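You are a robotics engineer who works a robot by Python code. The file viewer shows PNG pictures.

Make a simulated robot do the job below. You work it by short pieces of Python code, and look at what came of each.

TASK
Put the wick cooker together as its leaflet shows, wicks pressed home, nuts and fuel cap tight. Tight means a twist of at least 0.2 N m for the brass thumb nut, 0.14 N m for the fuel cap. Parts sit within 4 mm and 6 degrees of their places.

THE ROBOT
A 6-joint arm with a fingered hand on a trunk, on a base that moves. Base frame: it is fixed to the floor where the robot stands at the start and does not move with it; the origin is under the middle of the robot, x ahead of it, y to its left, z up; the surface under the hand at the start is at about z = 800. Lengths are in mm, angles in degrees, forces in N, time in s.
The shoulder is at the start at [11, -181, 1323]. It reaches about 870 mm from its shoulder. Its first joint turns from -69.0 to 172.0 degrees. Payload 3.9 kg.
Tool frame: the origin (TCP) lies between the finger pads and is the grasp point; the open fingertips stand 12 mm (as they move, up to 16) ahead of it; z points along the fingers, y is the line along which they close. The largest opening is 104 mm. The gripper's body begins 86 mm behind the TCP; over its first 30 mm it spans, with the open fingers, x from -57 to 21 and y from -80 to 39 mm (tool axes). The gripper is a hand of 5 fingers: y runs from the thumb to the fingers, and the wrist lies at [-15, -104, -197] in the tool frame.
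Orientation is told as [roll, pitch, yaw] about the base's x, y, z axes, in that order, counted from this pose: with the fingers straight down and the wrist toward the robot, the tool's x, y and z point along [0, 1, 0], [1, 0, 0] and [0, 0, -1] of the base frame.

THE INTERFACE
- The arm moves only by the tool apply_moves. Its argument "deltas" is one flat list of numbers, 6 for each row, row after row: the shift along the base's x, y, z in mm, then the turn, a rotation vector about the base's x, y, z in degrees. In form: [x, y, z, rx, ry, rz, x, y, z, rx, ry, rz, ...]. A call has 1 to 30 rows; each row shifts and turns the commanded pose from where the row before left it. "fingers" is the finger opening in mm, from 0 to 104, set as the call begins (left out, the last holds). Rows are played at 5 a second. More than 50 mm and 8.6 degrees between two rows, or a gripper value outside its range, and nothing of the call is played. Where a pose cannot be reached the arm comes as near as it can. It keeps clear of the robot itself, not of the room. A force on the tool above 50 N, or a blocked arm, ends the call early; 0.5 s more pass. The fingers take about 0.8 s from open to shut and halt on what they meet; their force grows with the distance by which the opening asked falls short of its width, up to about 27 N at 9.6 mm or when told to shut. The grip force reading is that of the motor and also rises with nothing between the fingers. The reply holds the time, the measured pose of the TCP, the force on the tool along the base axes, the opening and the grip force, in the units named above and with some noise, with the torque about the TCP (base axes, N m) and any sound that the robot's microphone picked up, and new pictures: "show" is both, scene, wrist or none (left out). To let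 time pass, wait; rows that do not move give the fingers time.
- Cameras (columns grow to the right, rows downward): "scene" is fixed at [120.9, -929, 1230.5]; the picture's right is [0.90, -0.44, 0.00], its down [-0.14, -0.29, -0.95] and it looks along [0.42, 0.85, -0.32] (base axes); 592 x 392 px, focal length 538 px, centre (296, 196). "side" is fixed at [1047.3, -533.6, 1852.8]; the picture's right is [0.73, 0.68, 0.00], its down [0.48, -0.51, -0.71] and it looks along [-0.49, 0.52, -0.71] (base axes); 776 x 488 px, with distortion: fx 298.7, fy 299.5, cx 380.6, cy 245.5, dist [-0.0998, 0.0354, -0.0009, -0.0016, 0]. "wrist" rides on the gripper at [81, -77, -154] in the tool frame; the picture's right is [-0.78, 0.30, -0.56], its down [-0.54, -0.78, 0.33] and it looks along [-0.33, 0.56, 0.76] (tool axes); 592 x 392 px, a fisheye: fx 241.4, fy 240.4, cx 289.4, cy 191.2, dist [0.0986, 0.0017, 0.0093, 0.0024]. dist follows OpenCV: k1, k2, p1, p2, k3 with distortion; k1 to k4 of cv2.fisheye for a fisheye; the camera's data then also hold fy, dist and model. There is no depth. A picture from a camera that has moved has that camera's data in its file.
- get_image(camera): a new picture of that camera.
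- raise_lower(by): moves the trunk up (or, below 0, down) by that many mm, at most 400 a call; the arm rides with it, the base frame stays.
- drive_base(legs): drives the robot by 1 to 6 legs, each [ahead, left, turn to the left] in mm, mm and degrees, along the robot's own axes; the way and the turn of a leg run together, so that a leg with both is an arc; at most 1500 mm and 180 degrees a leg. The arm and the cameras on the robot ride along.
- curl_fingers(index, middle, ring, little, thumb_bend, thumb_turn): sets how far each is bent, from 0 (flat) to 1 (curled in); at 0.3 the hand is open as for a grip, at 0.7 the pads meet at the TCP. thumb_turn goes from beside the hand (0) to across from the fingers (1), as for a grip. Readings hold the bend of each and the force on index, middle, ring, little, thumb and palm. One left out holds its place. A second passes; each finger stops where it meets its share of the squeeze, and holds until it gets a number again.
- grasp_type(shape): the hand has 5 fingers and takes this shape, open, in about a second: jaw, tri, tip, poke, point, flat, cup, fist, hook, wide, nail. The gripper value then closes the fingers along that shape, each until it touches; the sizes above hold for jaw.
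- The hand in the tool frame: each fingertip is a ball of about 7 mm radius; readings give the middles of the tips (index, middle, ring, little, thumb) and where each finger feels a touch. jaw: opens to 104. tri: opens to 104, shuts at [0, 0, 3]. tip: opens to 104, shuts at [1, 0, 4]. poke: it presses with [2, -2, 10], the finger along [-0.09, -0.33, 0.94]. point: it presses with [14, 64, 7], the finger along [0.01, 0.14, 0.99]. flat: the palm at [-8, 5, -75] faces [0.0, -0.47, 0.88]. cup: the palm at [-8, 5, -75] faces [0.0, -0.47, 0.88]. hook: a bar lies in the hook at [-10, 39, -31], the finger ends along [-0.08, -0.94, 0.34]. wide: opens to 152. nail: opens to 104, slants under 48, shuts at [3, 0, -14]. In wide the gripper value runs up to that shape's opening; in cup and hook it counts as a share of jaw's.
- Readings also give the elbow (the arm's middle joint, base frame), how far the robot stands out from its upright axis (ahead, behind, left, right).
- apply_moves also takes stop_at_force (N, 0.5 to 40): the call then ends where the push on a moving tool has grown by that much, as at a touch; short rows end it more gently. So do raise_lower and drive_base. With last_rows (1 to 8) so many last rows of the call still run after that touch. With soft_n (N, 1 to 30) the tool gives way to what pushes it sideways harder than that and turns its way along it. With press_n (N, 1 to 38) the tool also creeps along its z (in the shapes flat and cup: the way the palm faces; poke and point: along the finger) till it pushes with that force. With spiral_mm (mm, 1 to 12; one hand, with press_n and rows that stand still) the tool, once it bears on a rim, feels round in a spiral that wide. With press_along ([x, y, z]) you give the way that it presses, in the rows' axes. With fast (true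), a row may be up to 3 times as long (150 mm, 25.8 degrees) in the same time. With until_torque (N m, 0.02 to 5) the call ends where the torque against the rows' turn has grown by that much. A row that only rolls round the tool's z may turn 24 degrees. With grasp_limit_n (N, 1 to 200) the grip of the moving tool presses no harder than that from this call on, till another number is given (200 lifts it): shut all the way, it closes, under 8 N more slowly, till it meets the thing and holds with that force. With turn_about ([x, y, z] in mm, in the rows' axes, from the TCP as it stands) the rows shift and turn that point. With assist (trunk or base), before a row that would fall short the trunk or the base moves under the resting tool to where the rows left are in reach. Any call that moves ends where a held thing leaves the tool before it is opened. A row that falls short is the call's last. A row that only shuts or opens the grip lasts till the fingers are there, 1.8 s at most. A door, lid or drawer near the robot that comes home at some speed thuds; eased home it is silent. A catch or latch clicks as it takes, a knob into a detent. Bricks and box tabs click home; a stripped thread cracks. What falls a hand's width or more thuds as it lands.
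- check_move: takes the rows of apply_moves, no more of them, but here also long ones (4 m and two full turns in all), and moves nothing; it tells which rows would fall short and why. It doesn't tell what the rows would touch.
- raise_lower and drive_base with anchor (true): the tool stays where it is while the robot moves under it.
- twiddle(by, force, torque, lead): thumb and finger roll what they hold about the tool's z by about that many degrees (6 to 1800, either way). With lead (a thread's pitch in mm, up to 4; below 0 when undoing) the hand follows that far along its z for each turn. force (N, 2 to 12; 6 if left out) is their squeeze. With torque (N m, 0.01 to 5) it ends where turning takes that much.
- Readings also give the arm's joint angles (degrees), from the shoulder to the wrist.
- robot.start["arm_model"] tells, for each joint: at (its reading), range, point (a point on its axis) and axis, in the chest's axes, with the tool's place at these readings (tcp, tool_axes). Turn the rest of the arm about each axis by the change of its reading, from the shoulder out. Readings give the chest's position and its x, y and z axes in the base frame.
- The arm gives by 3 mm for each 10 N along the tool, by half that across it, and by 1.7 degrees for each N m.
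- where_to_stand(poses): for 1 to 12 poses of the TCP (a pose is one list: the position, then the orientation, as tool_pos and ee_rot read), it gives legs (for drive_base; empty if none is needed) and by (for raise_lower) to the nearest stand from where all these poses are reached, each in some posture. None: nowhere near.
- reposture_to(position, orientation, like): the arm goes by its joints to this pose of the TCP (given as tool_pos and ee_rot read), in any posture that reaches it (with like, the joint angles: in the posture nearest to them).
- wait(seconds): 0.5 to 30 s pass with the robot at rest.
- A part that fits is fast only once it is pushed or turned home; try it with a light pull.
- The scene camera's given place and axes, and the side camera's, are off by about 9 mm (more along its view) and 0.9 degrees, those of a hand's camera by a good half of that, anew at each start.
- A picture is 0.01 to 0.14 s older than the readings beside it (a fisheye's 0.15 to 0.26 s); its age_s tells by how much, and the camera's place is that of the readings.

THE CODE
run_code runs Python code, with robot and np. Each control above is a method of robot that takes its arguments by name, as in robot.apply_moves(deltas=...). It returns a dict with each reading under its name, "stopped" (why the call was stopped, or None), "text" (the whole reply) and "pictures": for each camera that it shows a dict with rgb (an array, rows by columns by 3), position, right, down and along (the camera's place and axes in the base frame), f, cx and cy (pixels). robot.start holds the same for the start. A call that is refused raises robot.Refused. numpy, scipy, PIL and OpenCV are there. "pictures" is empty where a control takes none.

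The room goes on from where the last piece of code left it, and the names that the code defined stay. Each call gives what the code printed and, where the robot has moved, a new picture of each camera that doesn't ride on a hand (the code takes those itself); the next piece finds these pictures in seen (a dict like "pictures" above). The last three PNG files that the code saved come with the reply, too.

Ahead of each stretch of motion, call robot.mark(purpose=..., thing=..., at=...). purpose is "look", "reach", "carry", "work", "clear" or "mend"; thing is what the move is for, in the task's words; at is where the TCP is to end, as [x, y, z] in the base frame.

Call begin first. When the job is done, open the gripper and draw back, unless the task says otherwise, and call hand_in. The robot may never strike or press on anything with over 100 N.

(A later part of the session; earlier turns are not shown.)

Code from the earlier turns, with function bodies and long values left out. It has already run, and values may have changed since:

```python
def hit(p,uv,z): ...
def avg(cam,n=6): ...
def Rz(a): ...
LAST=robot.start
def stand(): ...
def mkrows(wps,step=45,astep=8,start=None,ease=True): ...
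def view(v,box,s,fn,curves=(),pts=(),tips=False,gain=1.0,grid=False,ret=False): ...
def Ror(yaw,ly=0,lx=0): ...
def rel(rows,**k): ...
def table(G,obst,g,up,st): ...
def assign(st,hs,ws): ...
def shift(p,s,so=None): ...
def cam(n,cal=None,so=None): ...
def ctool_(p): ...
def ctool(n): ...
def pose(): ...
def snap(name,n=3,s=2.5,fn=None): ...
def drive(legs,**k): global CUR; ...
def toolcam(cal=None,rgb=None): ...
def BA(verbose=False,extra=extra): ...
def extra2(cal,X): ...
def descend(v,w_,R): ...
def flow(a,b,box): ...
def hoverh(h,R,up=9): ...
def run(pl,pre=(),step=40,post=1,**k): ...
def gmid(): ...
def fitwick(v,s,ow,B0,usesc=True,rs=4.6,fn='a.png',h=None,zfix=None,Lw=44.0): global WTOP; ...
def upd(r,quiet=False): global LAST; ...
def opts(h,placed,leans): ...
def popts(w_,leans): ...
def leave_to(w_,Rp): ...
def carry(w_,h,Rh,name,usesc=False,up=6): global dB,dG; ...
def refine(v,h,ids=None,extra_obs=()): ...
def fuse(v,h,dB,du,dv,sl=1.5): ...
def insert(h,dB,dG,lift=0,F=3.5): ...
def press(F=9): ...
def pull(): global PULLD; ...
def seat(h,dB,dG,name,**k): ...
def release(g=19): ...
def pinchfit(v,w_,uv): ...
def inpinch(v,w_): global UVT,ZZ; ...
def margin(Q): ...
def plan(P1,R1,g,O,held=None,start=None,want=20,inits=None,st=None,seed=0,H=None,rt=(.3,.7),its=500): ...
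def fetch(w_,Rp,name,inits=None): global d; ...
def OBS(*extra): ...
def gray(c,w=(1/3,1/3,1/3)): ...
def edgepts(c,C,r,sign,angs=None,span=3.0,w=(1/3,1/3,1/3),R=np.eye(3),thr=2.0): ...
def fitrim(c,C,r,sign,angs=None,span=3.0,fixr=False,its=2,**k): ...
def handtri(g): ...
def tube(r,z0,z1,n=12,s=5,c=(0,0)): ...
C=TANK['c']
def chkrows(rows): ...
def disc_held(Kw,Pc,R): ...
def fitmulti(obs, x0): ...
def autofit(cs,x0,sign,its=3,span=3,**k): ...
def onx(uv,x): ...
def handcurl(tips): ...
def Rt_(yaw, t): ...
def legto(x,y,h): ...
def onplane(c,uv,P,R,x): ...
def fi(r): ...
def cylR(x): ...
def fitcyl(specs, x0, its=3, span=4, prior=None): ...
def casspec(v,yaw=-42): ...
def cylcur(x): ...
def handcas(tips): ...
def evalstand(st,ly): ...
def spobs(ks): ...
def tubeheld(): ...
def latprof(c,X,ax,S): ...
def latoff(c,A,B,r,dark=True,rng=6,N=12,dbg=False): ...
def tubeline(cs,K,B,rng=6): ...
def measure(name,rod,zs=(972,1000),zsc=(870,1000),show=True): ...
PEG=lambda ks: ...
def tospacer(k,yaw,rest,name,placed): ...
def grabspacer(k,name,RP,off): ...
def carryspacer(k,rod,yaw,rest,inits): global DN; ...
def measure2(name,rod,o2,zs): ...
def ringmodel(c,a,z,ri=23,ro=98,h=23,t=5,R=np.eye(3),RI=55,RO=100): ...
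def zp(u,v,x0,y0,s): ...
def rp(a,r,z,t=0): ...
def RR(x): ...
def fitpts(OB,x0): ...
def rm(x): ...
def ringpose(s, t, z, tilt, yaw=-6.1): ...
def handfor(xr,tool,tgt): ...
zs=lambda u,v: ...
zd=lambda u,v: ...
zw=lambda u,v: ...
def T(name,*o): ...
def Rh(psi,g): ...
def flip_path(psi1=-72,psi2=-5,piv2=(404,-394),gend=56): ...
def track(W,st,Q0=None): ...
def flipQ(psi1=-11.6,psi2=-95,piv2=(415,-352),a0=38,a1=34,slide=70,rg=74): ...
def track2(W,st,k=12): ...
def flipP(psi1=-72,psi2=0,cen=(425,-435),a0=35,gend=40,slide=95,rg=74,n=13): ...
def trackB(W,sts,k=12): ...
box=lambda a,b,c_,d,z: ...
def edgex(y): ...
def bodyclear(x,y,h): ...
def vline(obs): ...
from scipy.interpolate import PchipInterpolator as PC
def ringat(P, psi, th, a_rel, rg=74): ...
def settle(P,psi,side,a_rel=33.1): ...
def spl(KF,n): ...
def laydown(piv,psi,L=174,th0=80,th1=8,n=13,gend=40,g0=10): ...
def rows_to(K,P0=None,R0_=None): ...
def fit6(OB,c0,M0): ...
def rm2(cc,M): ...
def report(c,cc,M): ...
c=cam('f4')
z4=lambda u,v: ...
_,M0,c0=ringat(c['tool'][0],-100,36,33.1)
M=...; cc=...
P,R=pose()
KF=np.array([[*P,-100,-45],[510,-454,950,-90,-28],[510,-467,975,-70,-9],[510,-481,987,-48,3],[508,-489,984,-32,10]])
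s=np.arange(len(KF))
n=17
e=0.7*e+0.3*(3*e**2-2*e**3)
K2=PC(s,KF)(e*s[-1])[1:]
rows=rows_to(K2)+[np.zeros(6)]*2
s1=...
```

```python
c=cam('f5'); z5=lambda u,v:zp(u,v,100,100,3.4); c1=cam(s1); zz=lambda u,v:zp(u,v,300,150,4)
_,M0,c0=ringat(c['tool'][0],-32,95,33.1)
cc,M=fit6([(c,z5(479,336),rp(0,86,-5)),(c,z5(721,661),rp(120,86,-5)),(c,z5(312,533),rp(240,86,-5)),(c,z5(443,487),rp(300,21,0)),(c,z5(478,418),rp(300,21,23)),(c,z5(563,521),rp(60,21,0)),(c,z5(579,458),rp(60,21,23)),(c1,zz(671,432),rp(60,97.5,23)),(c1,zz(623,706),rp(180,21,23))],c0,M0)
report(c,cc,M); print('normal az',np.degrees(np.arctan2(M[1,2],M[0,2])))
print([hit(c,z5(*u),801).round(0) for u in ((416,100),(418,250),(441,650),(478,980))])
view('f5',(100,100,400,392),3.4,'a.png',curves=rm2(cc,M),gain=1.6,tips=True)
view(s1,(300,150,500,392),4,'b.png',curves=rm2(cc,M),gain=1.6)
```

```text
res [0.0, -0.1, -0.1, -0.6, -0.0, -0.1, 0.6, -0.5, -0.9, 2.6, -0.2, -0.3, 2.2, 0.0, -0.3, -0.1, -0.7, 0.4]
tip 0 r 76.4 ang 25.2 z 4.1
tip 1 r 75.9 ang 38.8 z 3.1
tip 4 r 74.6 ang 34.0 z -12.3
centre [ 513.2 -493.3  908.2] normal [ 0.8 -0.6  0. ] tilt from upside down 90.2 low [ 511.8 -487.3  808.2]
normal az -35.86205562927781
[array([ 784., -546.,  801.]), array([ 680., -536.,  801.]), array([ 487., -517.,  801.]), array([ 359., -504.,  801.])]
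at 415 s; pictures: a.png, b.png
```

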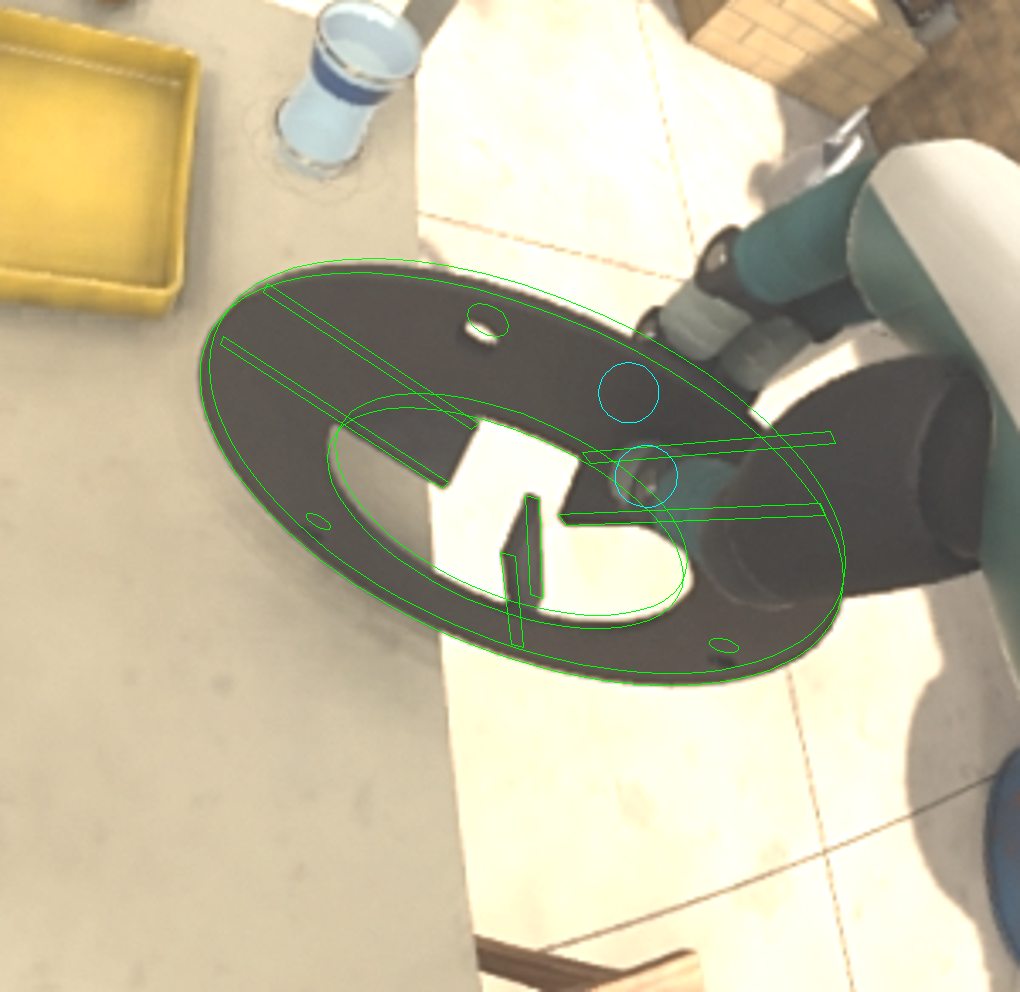

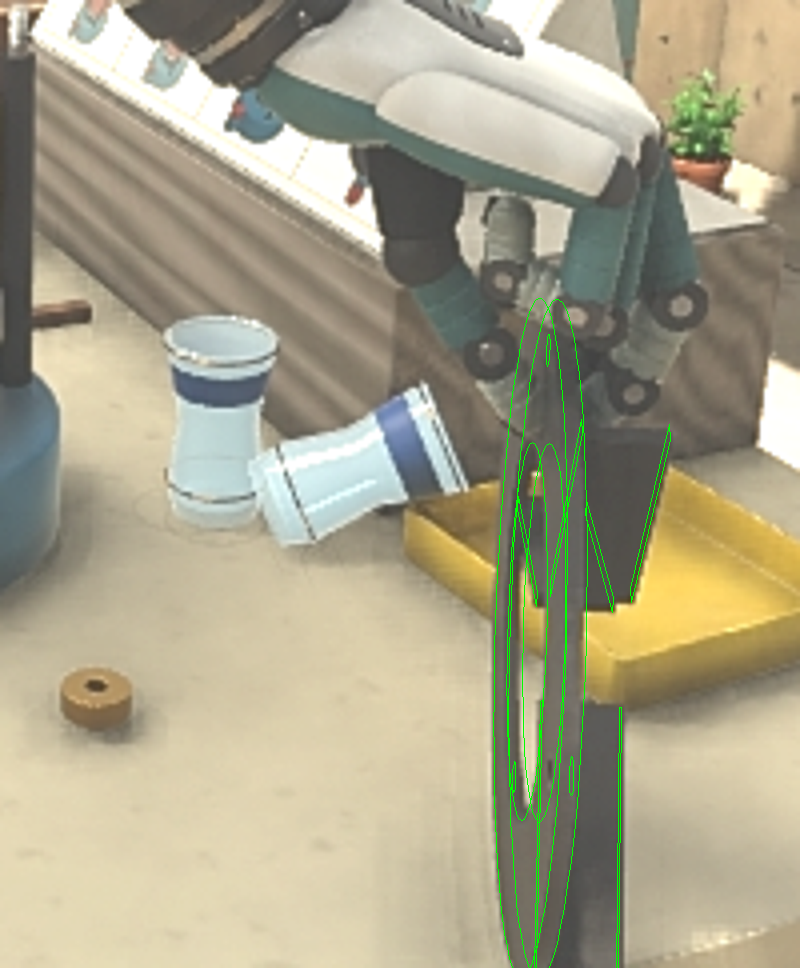

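```python
P,R=pose(); u2=Rz(-31)@[1,0,0]; PIV=np.array([480.,-489,801]); Lr=177
K3=[np.r_[P+[-6,0,0],-31,11],np.r_[P+[-17,0,-1.5],-30,13],np.r_[PIV[:2]-u2[:2]*2,981,-29,15]]
for ph in (5,10,15.5,21,27,33,39,45,51,56.5,61,64):
    t=np.radians(ph); K3.append(np.r_[PIV-u2*(Lr*np.sin(t)+3)+[0,0,Lr*np.cos(t)+2.5*np.sin(t)-0.3],-28,min(44,14+0.62*ph)])
K3=np.array(K3); print(K3[[0,3,8,-1]].round(1))
o=track([(k[:3],Rh(k[3],k[4])) for k in K3],stand(),LAST['joint angles']); print(np.round(o[::2]).astype(int))
rows=rows_to(K3)+[np.zeros(6)]*2; print(chkrows(rows), np.linalg.norm(np.array(rows)[:,3:],axis=1).max())
if chkrows(rows).startswith('every') and o[:,7].min()>5:
    r=rel(rows); fi(r)
    p=snap('f6'); s1=avg('scene',4)
    view('f6',(60,60,400,392),3,'a.png',gain=1.6,tips=True)
    view(s1,(250,200,470,392),4.5,'b.png',gain=1.6)
```

```text
[[ 501.7 -487.9  985.1  -31.    11. ]
 [ 464.2 -479.5  977.2  -28.    17.1]
 [ 394.8 -437.8  950.5  -28.    34.5]
 [ 341.1 -405.5  880.5  -28.    44. ]]
[[  7  38   0 102  13 -66  36  34]
 [ -3  44   0 107  12 -57  43  28]
 [-15  48   0 112   1 -49  56  24]
 [-26  48   0 113 -18 -41  74  24]
 [-34  45   0 110 -45 -36  97  27]
 [-37  42   0 104 -74 -35 121  29]
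 [-38  38   0  99 -88 -35 133  28]
 [-38  35   0  96 -94 -35 138  28]]
every row is in reach 3.720000000000005
t 418.3 P [339.9, -403.5, 878.6] rpy [-0.1, -45.0, -27.9] F [-1.4, 1.0, 0.6] M [-0.17, -0.34, 0.0] gap 5.2 gf 19.6 heard None stop 
  tips [[7.4, 9.9, 2.9], [-9.9, 8.9, 2.4], [-24.7, -4.2, -66.5], [-37.8, -4.9, -71.3], [-1.2, -6.0, 2.0]] 
  f [6.6, 13.1, 0.0, 0.0, 19.4, 0.0] touch [[8.2, 5.3, 4.4], [-5.3, 5.4, 8.8], None, None, [-1.3, -2.0, 0.5]] bend [0.7, 0.7, 1.0, 1.0, 0.7, 1.0] meanF [-0.88, 0.74, 0.49]
at 418 s; pictures: scene, side, a.png, b.png
```

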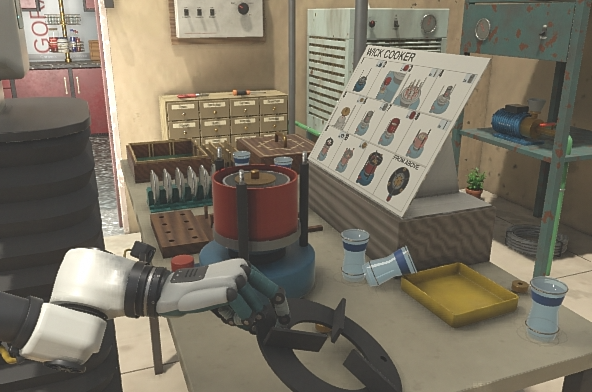

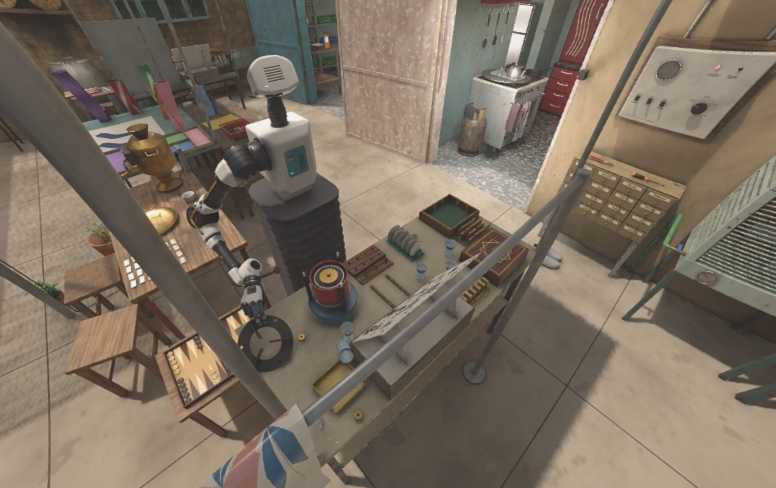

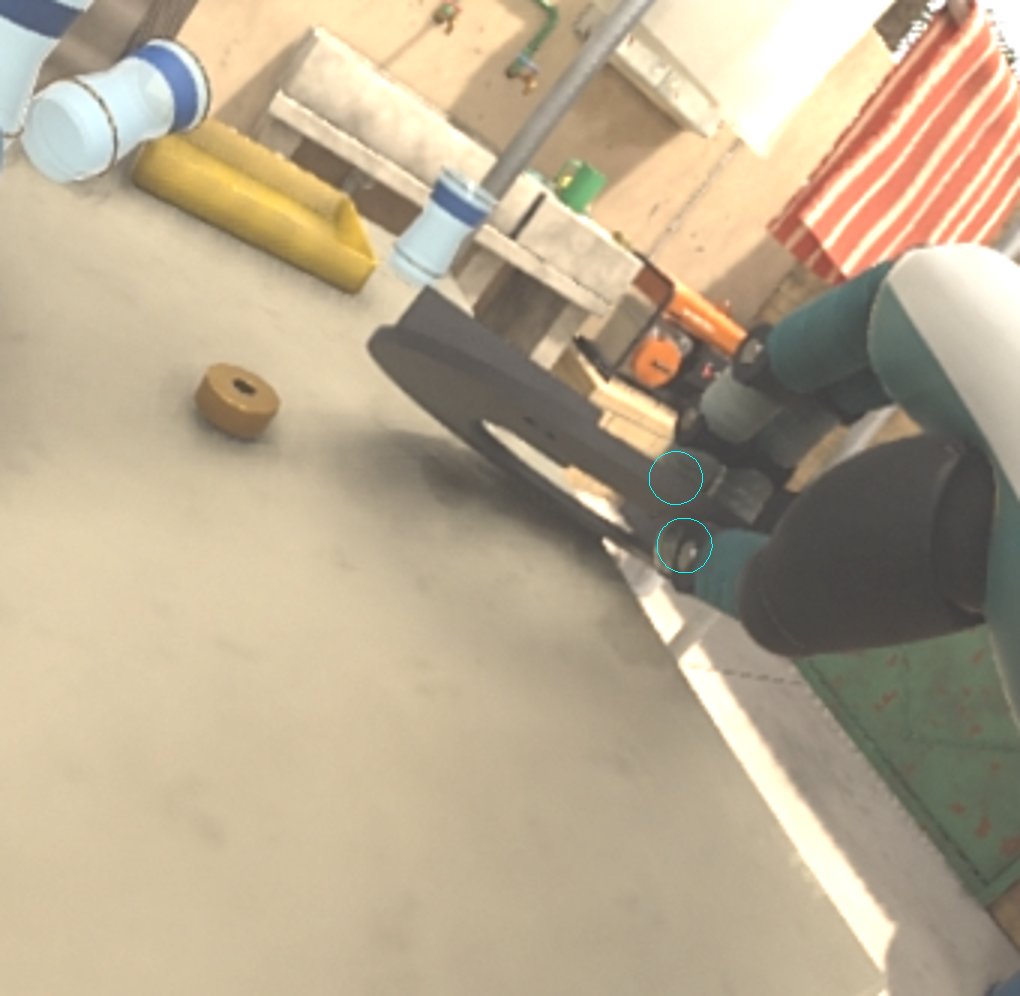

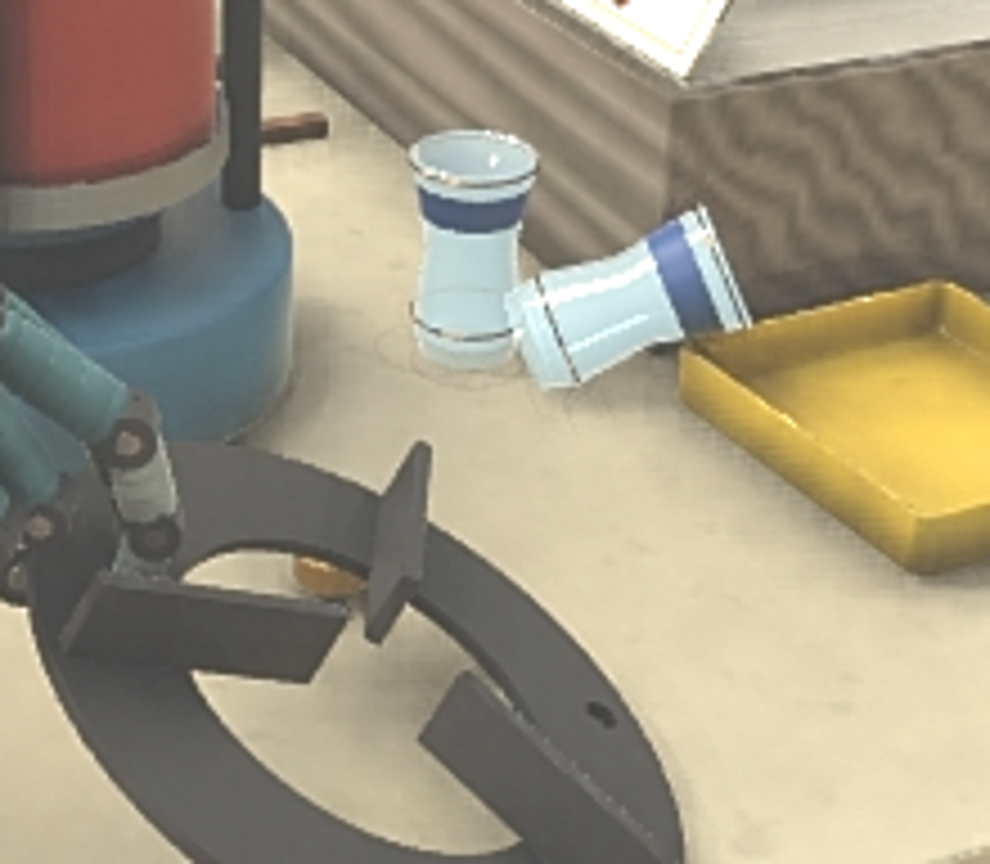

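```python
c=cam('f6'); c1=cam(s1); zz=lambda u,v:zp(u,v,250,200,4.5); z6=lambda u,v:zp(u,v,60,60,3)
_,M0,c0=ringat(c['tool'][0],-30,154,33.1)
cc,M=fit6([(c1,zz(600,714),rp(240,86,0)),(c1,zz(348,608),rp(60,21,23)),(c1,zz(309,682),rp(60,21,0)),(c1,zz(103,577),rp(60,97.5,23)),(c1,zz(64,652),rp(60,97.5,0)),(c1,zz(423,445),rp(300,97.5,23)),(c1,zz(373,641),rp(300,21,0)),(c1,zz(470,675),rp(180,21,23)),(c1,zz(421,738),rp(180,21,0)),(c,z6(428,288),rp(300,97.5,23)),(c,z6(399,324),rp(300,97.5,0))],c0,M0)
report(c,cc,M); print('normal az',np.degrees(np.arctan2(M[1,2],M[0,2])))
P,R=c['tool']; print('in tool: centre',(R.T@(cc-P)).round(1),'normal',(R.T@M[:,2]).round(3))
view('f6',(60,60,400,392),3,'a.png',curves=rm2(cc,M),gain=1.6,tips=True)
view(s1,(180,230,420,392),5,'b.png',curves=rm2(cc,M),gain=1.8)
```

```text
res [0.4, -0.1, -0.1, 1.3, -0.4, -1.2, 0.2, 0.5, -0.0, -1.2, -0.1, -0.5, 0.0, -0.2, -0.5, 0.2, 1.1, 0.0, 1.7, -0.2, -2.1, 5.3]
tip 0 r 71.9 ang 22.3 z 1.4
tip 1 r 71.0 ang 36.2 z 1.5
tip 4 r 76.2 ang 30.1 z -13.0
centre [ 398.2 -444.3  850.5] normal [ 0.4 -0.3  0.9] tilt from upside down 152.8 low [ 470.5 -492.2  800.3]
normal az -33.94634183417991
in tool: centre [-8.1 29.5 70.3] normal [-0.   0.9 -0.3]
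at 418 s; pictures: a.png, b.png
```

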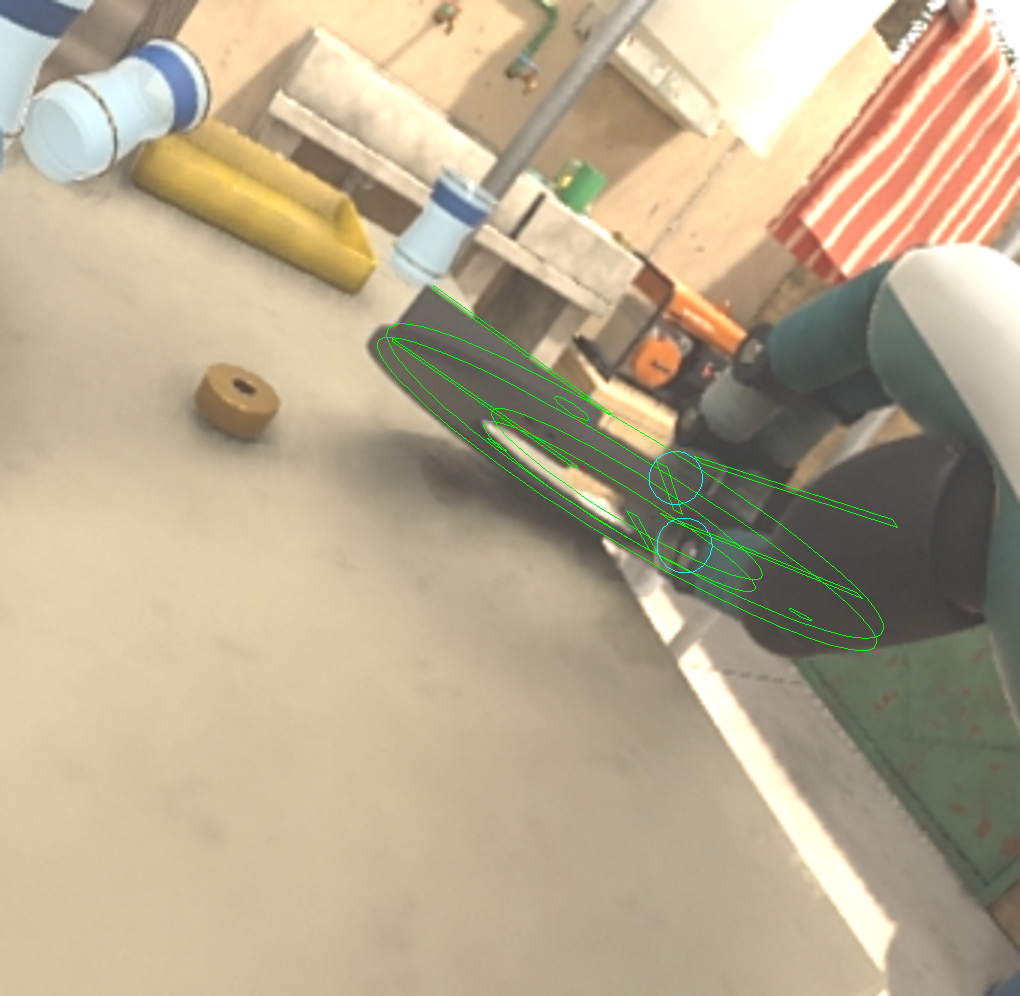

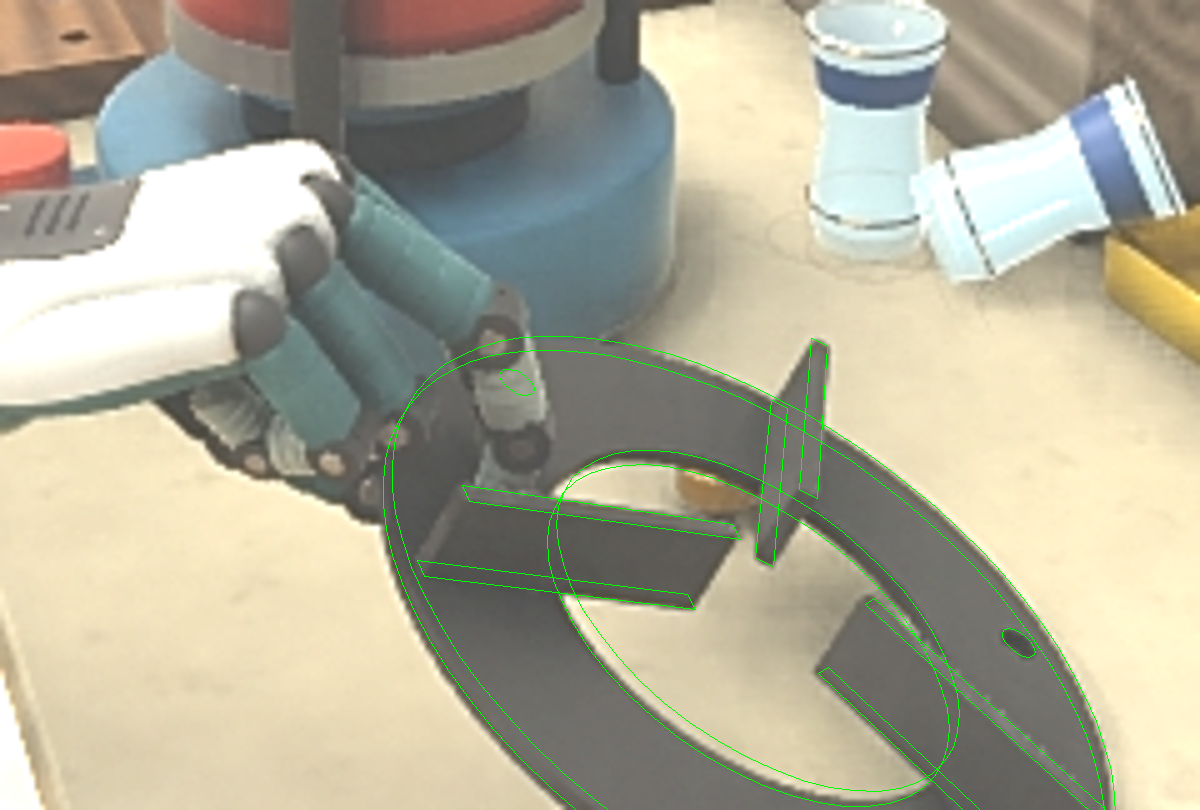

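```python
P,R=pose(); u2=Rz(-29)@[1,0,0]; TT=np.array([0,-21.5,3.2])
K4=[np.r_[P-u2*b+[0,0,dz],-28,45] for b,dz in ((0,-2),(2,-8),(5,-18),(8,-30),(10,-41),(11,-48))]
T0=K4[-1][:3]+Rh(-28,45)@TT; T0[2]=810.8; print(T0,K4[-1])
for b,g_,dz in ((4,43,0),(11,39,0),(19,34,0),(27,29,0),(35,25,0),(42,22,2),(46,19,12),(48,16,28)):
    K4.append(np.r_[T0-u2*b+[0,0,dz]-Rh(-28,g_)@TT,-28,g_])
K4=np.array(K4); print(K4[5:].round(1))
rows=rows_to(K4)+[np.zeros(6)]; print(chkrows(rows))
if chkrows(rows).startswith('every'):
    r=rel(rows,fingers=28); fi(r)
    p=snap('f7'); s1=avg('scene',6)
    view('f7',(0,0,592,392),2,'a.png',gain=1.4,tips=True)
    view(s1,(180,230,420,392),5,'b.png',gain=1.6)
```

```text
[ 318.9 -392.1  810.8] [ 330.3 -398.2  830.6  -28.    45. ]
[[ 330.3 -398.2  830.6  -28.    45. ]
 [ 327.3 -396.5  827.8  -28.    43. ]
 [ 322.2 -393.7  826.8  -28.    39. ]
 [ 316.4 -390.4  825.5  -28.    34. ]
 [ 310.5 -387.1  824.   -28.    29. ]
 [ 304.3 -383.6  822.8  -28.    25. ]
 [ 298.7 -380.5  823.8  -28.    22. ]
 [ 295.7 -378.8  832.8  -28.    19. ]
 [ 294.3 -378.1  847.8  -28.    16. ]]
every row is in reach
t 422.2 P [296.8, -379.7, 847.9] rpy [0.0, -15.4, -28.1] F [0.4, -0.9, 0.2] M [0.02, -0.02, 0.03] gap 28.6 gf 0.1 heard None stop 
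  tips [[9.4, 20.1, 3.6], [-8.6, 20.8, 3.4], [-24.7, -6.8, -55.9], [-37.1, -7.1, -62.7], [-0.1, -22.3, 3.8]] 
  f [0.0, 0.0, 0.0, 0.0, 0.0, 0.0] touch None bend [0.59, 0.6, 0.95, 0.96, 0.59, 1.0] meanF None
at 422 s; pictures: scene, side, a.png, b.png
```

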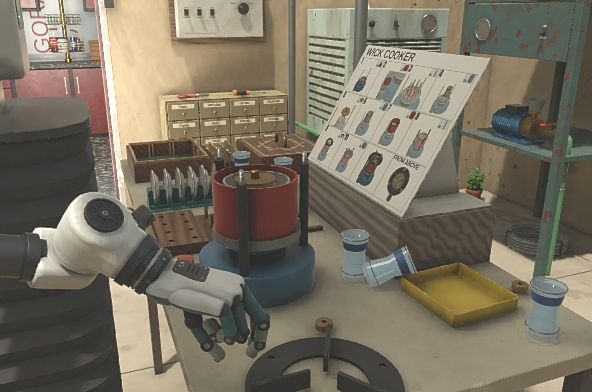

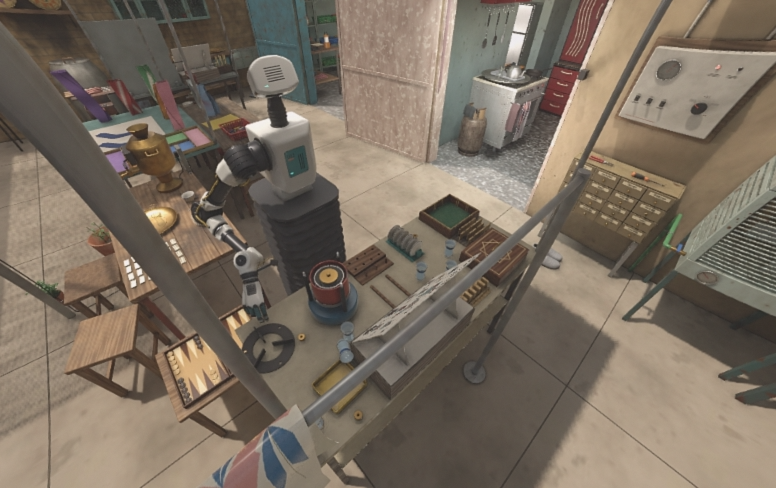

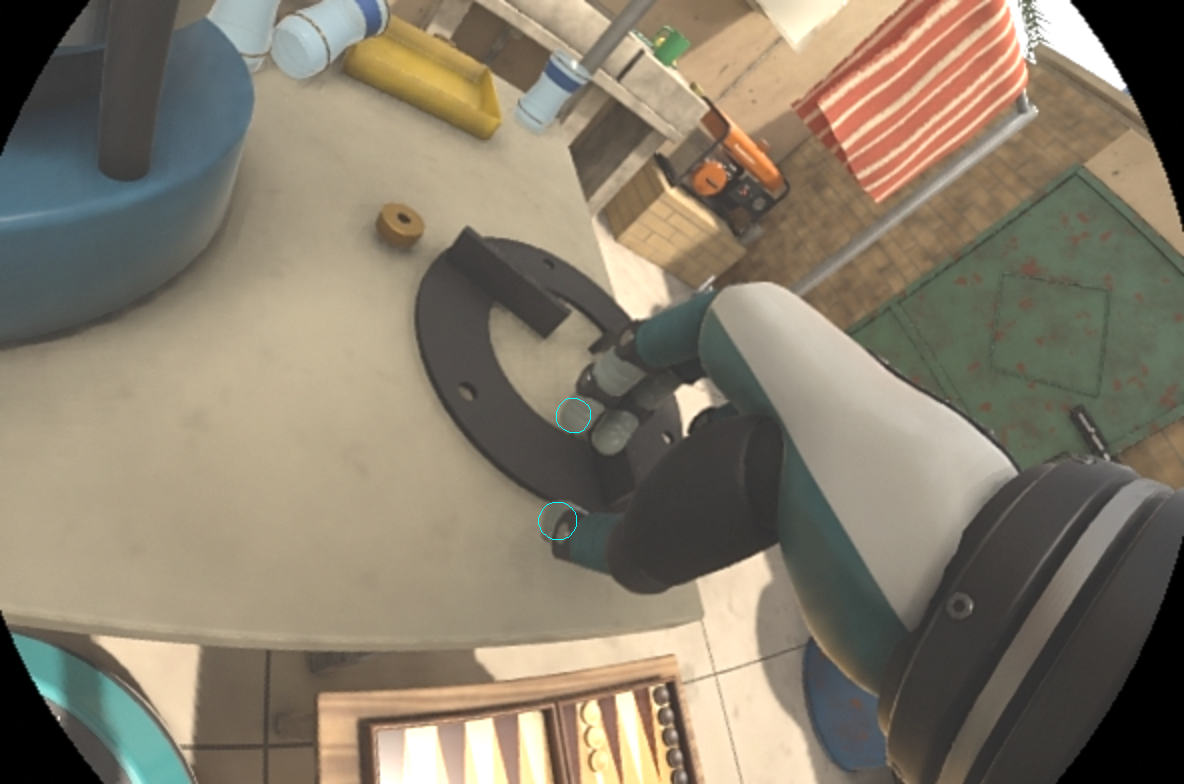

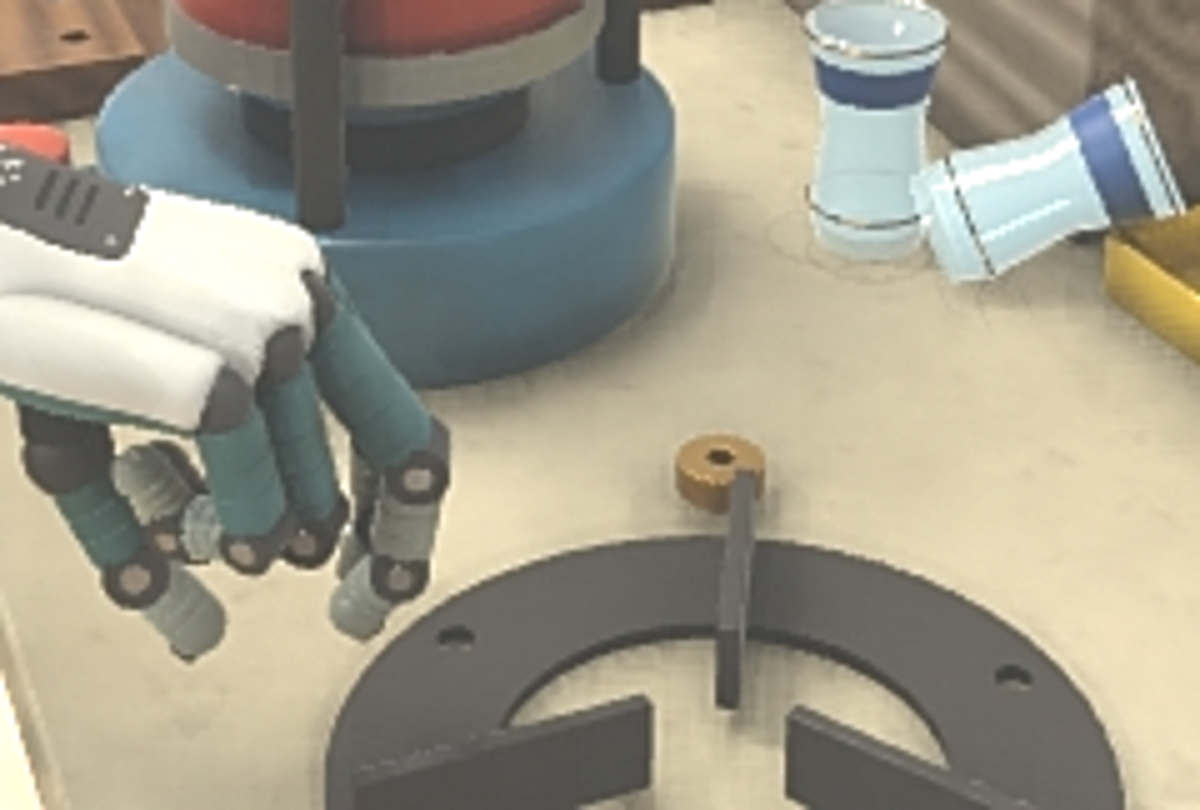

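```python
c=cam('f7'); c1=cam(s1); zz=lambda u,v:zp(u,v,180,230,5); z7=lambda u,v:zp(u,v,0,0,2)
OB=[(c1,zz(455,636),rp(0,86,0)),(c1,zz(1013,677),rp(240,86,0)),(c1,zz(728,708),rp(300,21,0)),(c1,zz(647,699),rp(60,21,23)),(c1,zz(796,709),rp(180,21,23)),(c,z7(467,391),rp(0,86,0)),(c,z7(548,263),rp(240,86,0)),(c,z7(669,437),rp(120,86,0)),(c,z7(468,229),rp(300,97.5,23))]
cc,M=fit6(OB,np.array([390,-445,806.]),Rz(120)); print(cc.round(1),M[:,2].round(3)); A0=np.degrees(np.arctan2(M[1,0],M[0,0])); print('hole az',A0,'supports',[(A0+a+180)%360-180 for a in (60,180,300)])
RC2=cc.copy()
sts=[(x,y,h,dz) for x in (-140,-100,-60,-20,46) for y in (19,80,130,180,230) for h in (-5,) for dz in (0,)]
for sa in (A0+60,A0+180,A0+300):
  for sb in (-66.1,53.9,173.9):
    rot=(sb-sa+180)%360-180
    if abs(rot)>125: continue
    for sg in (90,-90):
        y0=(sa+sg+180)%360-180; y1=y0+rot
        if abs(y0)>130 or abs(y1)>130: continue
        Pa=np.r_[cc[:2],817]+Rz(sa)@[33,0,0]; Pb=np.r_[C[:2],1022]+Rz(sb)@[33,0,0]
        W=[(Pa,Ror(y0)),(Pa+[0,0,110],Ror(y0+rot*.3)),(Pa*[1,1,0]+[0,60,1055],Ror(y0+rot*.7)),(Pb+[0,0,35],Ror(y1)),(Pb,Ror(y1))]
        o=trackB(W,sts,k=2); sc=o[:,:,7].min(0); b=np.argsort(-sc)[:3]
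        print('support %.0f -> %.0f yaw %.0f -> %.0f'%((sa+180)%360-180,sb,y0,y1),'index','in' if sg>0 else 'out',[(sts[i][:2],int(sc[i])) for i in b],'here',int(sc[sts.index((46,19,-5,0))]))
```

```text
res [0.4, -0.2, 0.0, -0.3, -0.2, -0.4, 0.2, 0.4, -0.0, 0.6, 0.1, 0.2, 0.2, 0.3, 0.5, 0.2, -3.1, -0.7]
[ 392.5 -437.5  804.5] [ 0. -0.  1.]
hole az 116.89223567747368 supports [np.float64(176.89223567747365), np.float64(-63.10776432252635), np.float64(56.89223567747365)]
support 177 -> -66 yaw -93 -> 24 index in [((-140, 80), 18), ((-100, 130), 17), ((-100, 80), 14)] here -99
support 177 -> 54 yaw 87 -> -36 index out [((-140, 19), -99), ((-140, 80), -99), ((-140, 130), -99)] here -99
support 177 -> 174 yaw -93 -> -96 index in [((-100, 130), 0), ((-140, 80), -2), ((-100, 80), -7)] here -99
support 177 -> 174 yaw 87 -> 84 index out [((-140, 19), -99), ((-140, 80), -99), ((-140, 130), -99)] here -99
support -63 -> -66 yaw 27 -> 24 index in [((-20, 80), 8), ((-100, 19), 6), ((-60, 19), 4)] here -99
support -63 -> 174 yaw 27 -> -96 index in [((-140, 19), -99), ((-140, 80), -99), ((-140, 130), -99)] here -99
support 57 -> 54 yaw -33 -> -36 index out [((-20, 230), 11), ((-100, 180), 7), ((-60, 180), 5)] here -99
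support 57 -> 174 yaw -33 -> 84 index out [((46, 230), 6), ((46, 180), 0), ((46, 130), -6)] here -99
at 422 s; pictures: none, as the robot has not moved
```

```python
sts=[(x,y,h,dz) for x in (-140,-110,-80,-50,-20,10,40) for y in (40,80,120,160,200,240) for h in (-15,-5,5) for dz in (30,0,-50,-100) if bodyclear(x,y,h)>25]
for sa,sb,sg in ((A0-60,53.9,-90),(A0-180,-66.1,90)):
    y0=sa+sg; y1=sb+sg
    Pa=np.r_[cc[:2],817]+Rz(sa)@[33,0,0]; Pb=np.r_[C[:2],1022]+Rz(sb)@[33,0,0]
    W=[(Pa,Ror(y0)),(Pa+[0,0,110],Ror(y0)),(Pa*[1,1,0]+[0,60,1055],Ror(y1)),(Pb+[0,0,35],Ror(y1)),(Pb,Ror(y1))]
    o=trackB(W,sts,k=2); sc=o[:,:,7].min(0); b=np.argsort(-sc)[:8]
    print(round(sa),[(sts[i],int(sc[i])) for i in b]); print(np.round(o[:,b[0]]).astype(int))
    k0=[i for i,s_ in enumerate(sts) if s_[3]==0]; b=sorted(k0,key=lambda i:-sc[i])[:5]; print('   dz0',[(sts[i],int(sc[i])) for i in b])
```

```text
57 [((-140, 160, 5, 0), 17), ((-110, 160, 5, 30), 15), ((-110, 200, 5, 0), 15), ((-20, 240, -5, 30), 14), ((-110, 160, 5, 0), 14), ((-140, 200, -5, -100), 13), ((-80, 160, 5, 30), 12), ((-140, 200, 5, -50), 12)]
[[ 36  33   0  31  19 -37  14  29]
 [ 26  41   0  62  23 -59  24  31]
 [ 27  44   0  86  21 -84  34  28]
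 [ 36   5   0  91 -18 -97  32  18]
 [ 33   5   0  89 -18 -92  34  17]]
   dz0 [((-140, 160, 5, 0), 17), ((-110, 200, 5, 0), 15), ((-110, 160, 5, 0), 14), ((-20, 240, -5, 0), 11), ((-140, 120, 5, 0), 11)]
-63 [((-140, 40, 5, -50), 11), ((-110, 40, 5, 0), 10), ((-80, 40, -5, 0), 9), ((-110, 40, -5, -50), 8), ((-20, 80, -5, 0), 8), ((-110, 40, 5, -50), 8), ((-50, 40, -5, 0), 8), ((-50, 40, -5, 30), 7)]
[[  40   40    0   35   62  -65  -63   32]
 [  32   49    0   62   66  -75  -43   23]
 [  33   53    0   87   65  -86  -19   19]
 [  40   13    0  100   26 -104  -10   11]
 [  36   13    0  100   25  -99  -11   16]]
   dz0 [((-110, 40, 5, 0), 10), ((-80, 40, -5, 0), 9), ((-20, 80, -5, 0), 8), ((-50, 40, -5, 0), 8), ((-20, 40, -5, 0), 5)]
at 422 s; pictures: none, as the robot has not moved
```

```python
sa=A0-60; y0=sa-90; RGp=Ror(y0); ua=Rz(sa)@[1,0,0]
PGp=np.r_[RC2[:2]+ua[:2]*34,818.5]
robot.mark(purpose='reach',thing='top ring',at=[float(v) for v in PGp])
r=drive([legto(-120,180,5)],anchor=True)
P,R=pose()
wps=[(P+[25,-7,22],Rh(-29,11)),(PGp+[-22,6,52],Rh(y0,3)),(PGp+[0,0,32],RGp)]
rows=mkrows(wps,34,7,ease=True); print(len(rows),chkrows(rows))
if chkrows(rows).startswith('every'):
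    r=rel(list(rows)+[[0]*6]*2); fi(r)
    p=snap('g1'); s1=avg('scene',4)
    M2=Rz(A0); RC2[2]=805.3
    view('g1',(60,100,400,392),3.2,'a.png',curves=rm2(RC2,M2),gain=1.6,tips=True)
```

```text
t 427.6 P [295.9, -380.8, 847.2] rpy [0.0, -14.9, -28.2] F [0.7, -0.4, 0.2] M [-0.03, 0.02, 0.02] gap 28.6 gf 0.0 heard None stop 
(-119.3, 174.2, 5.1, -1.2999999999999545)
7 every row is in reach
t 430.4 P [409.0, -408.9, 854.1] rpy [0.0, 0.0, -33.1] F [0.2, -0.4, -0.9] M [-0.01, -0.01, 0.0] gap 28.6 gf 0.0 heard None stop 
  tips [[9.4, 20.1, 3.6], [-8.6, 20.8, 3.4], [-24.7, -6.8, -55.9], [-37.1, -7.1, -62.7], [-0.1, -22.3, 3.8]] 
  f [0.0, 0.0, 0.0, 0.0, 0.0, 0.1] touch None bend [0.59, 0.6, 0.95, 0.96, 0.59, 1.0] meanF [-0.09, -0.06, -0.17]
at 430 s; pictures: scene, side, a.png
```

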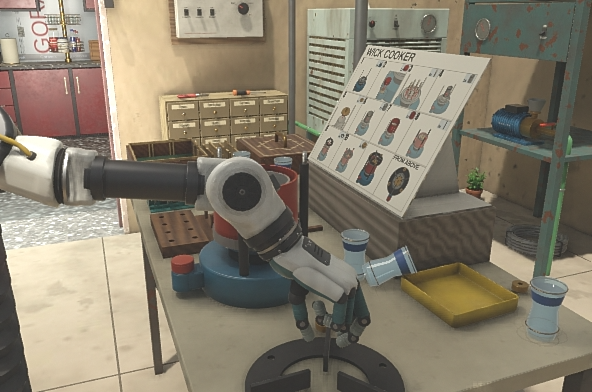

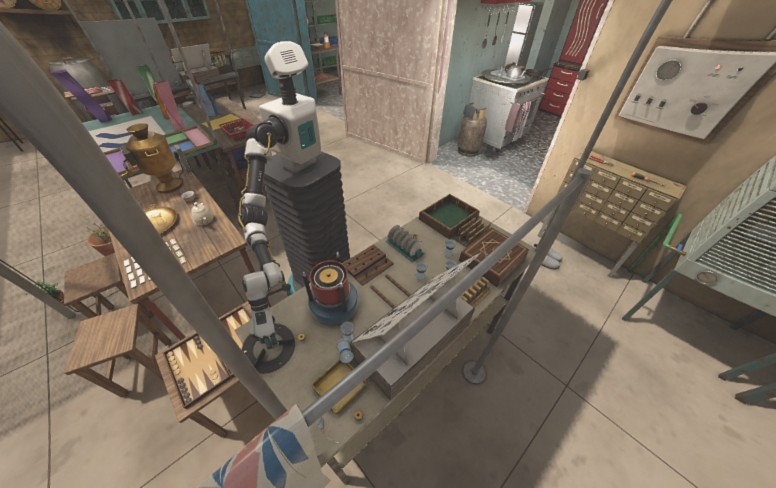

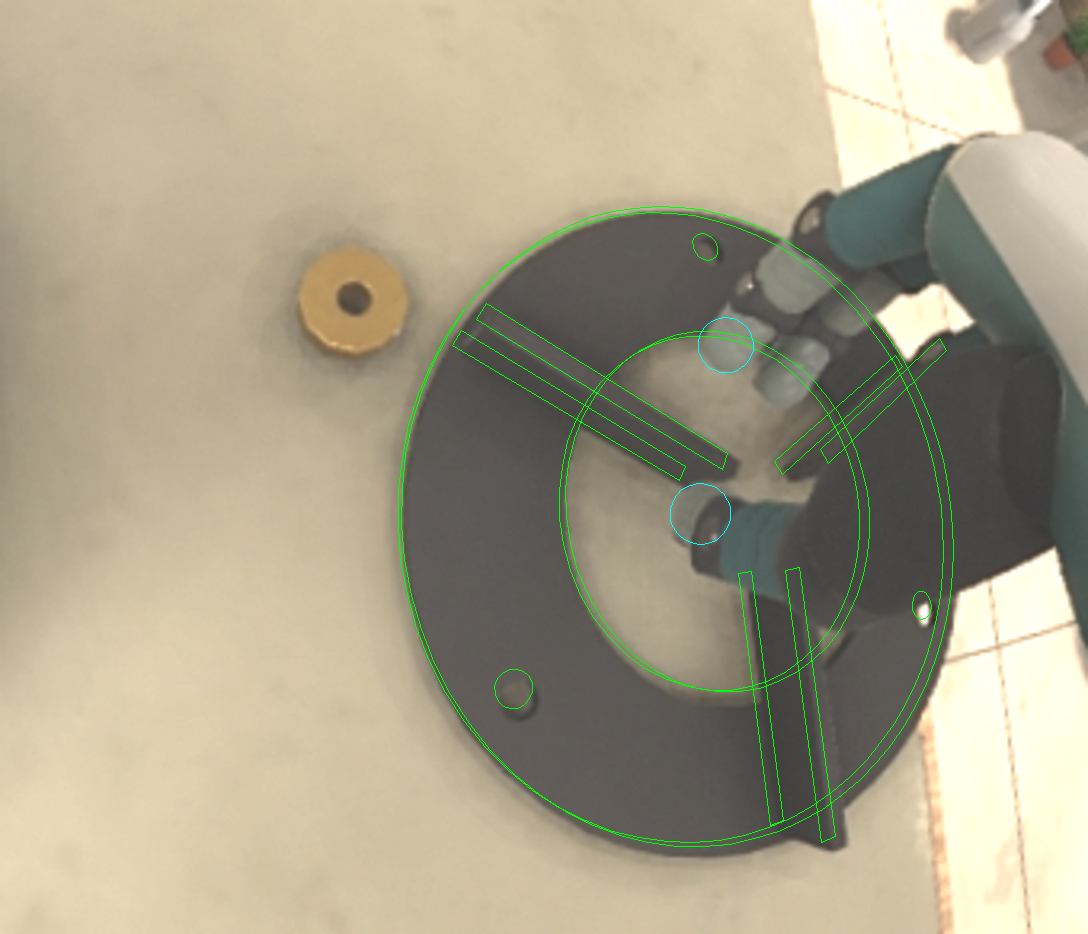

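```python
c=cam('g1'); zg=lambda u,v:zp(u,v,60,100,3.2)
OB=[(c,zg(517,697),rp(0,86,0)),(c,zg(708,250),rp(240,86,0)),(c,zg(925,611),rp(120,86,0)),(c,zg(736,469),rp(300,21,23)),(c,zg(838,849),rp(60,97.5,23)),(c,zg(941,342),rp(180,97.5,23))]
cc,M=fit6(OB,RC2,Rz(A0)); print(cc.round(1),M[:,2].round(3),np.degrees(np.arctan2(M[1,0],M[0,0])))
P,R=c['tool']; print(P, (R.T@(cc-P)).round(1))
for z in (805.5,807): print([hit(c,o[1],z).round(1) for o in OB[:3]], np.mean([hit(c,o[1],z) for o in OB[:3]],0).round(1))
print('inner top end',hit(c,zg(736,469),cc[2]+23).round(1))
view('g1',(170,170,330,320),7,'a.png',curves=rm2(cc,M),gain=2.2,tips=True)
view('g1',(170,170,330,320),7,'b.png',gain=2.4)
```

```text
res [0.4, 0.6, -0.1, -0.2, -0.2, -0.0, -1.2, -1.2, 0.0, -0.2, 1.1, 2.1]
[ 390.7 -436.4  808.6] [ 0. -0.  1.] 116.81713453572566
[ 409.1 -408.1  853.3] [-33.8   0.1  44.8]
[array([ 351.4, -361.2,  805.5]), array([ 477.3, -442.9,  805.5]), array([ 343.2, -510.3,  805.5])] [ 390.6 -438.1  805.5]
[array([ 351.7, -360.7,  807. ]), array([ 476.6, -441.8,  807. ]), array([ 343.5, -508.7,  807. ])] [ 390.6 -437.1  807. ]
inner top end [ 401.3 -420.8  831.6]
at 430 s; pictures: a.png, b.png
```

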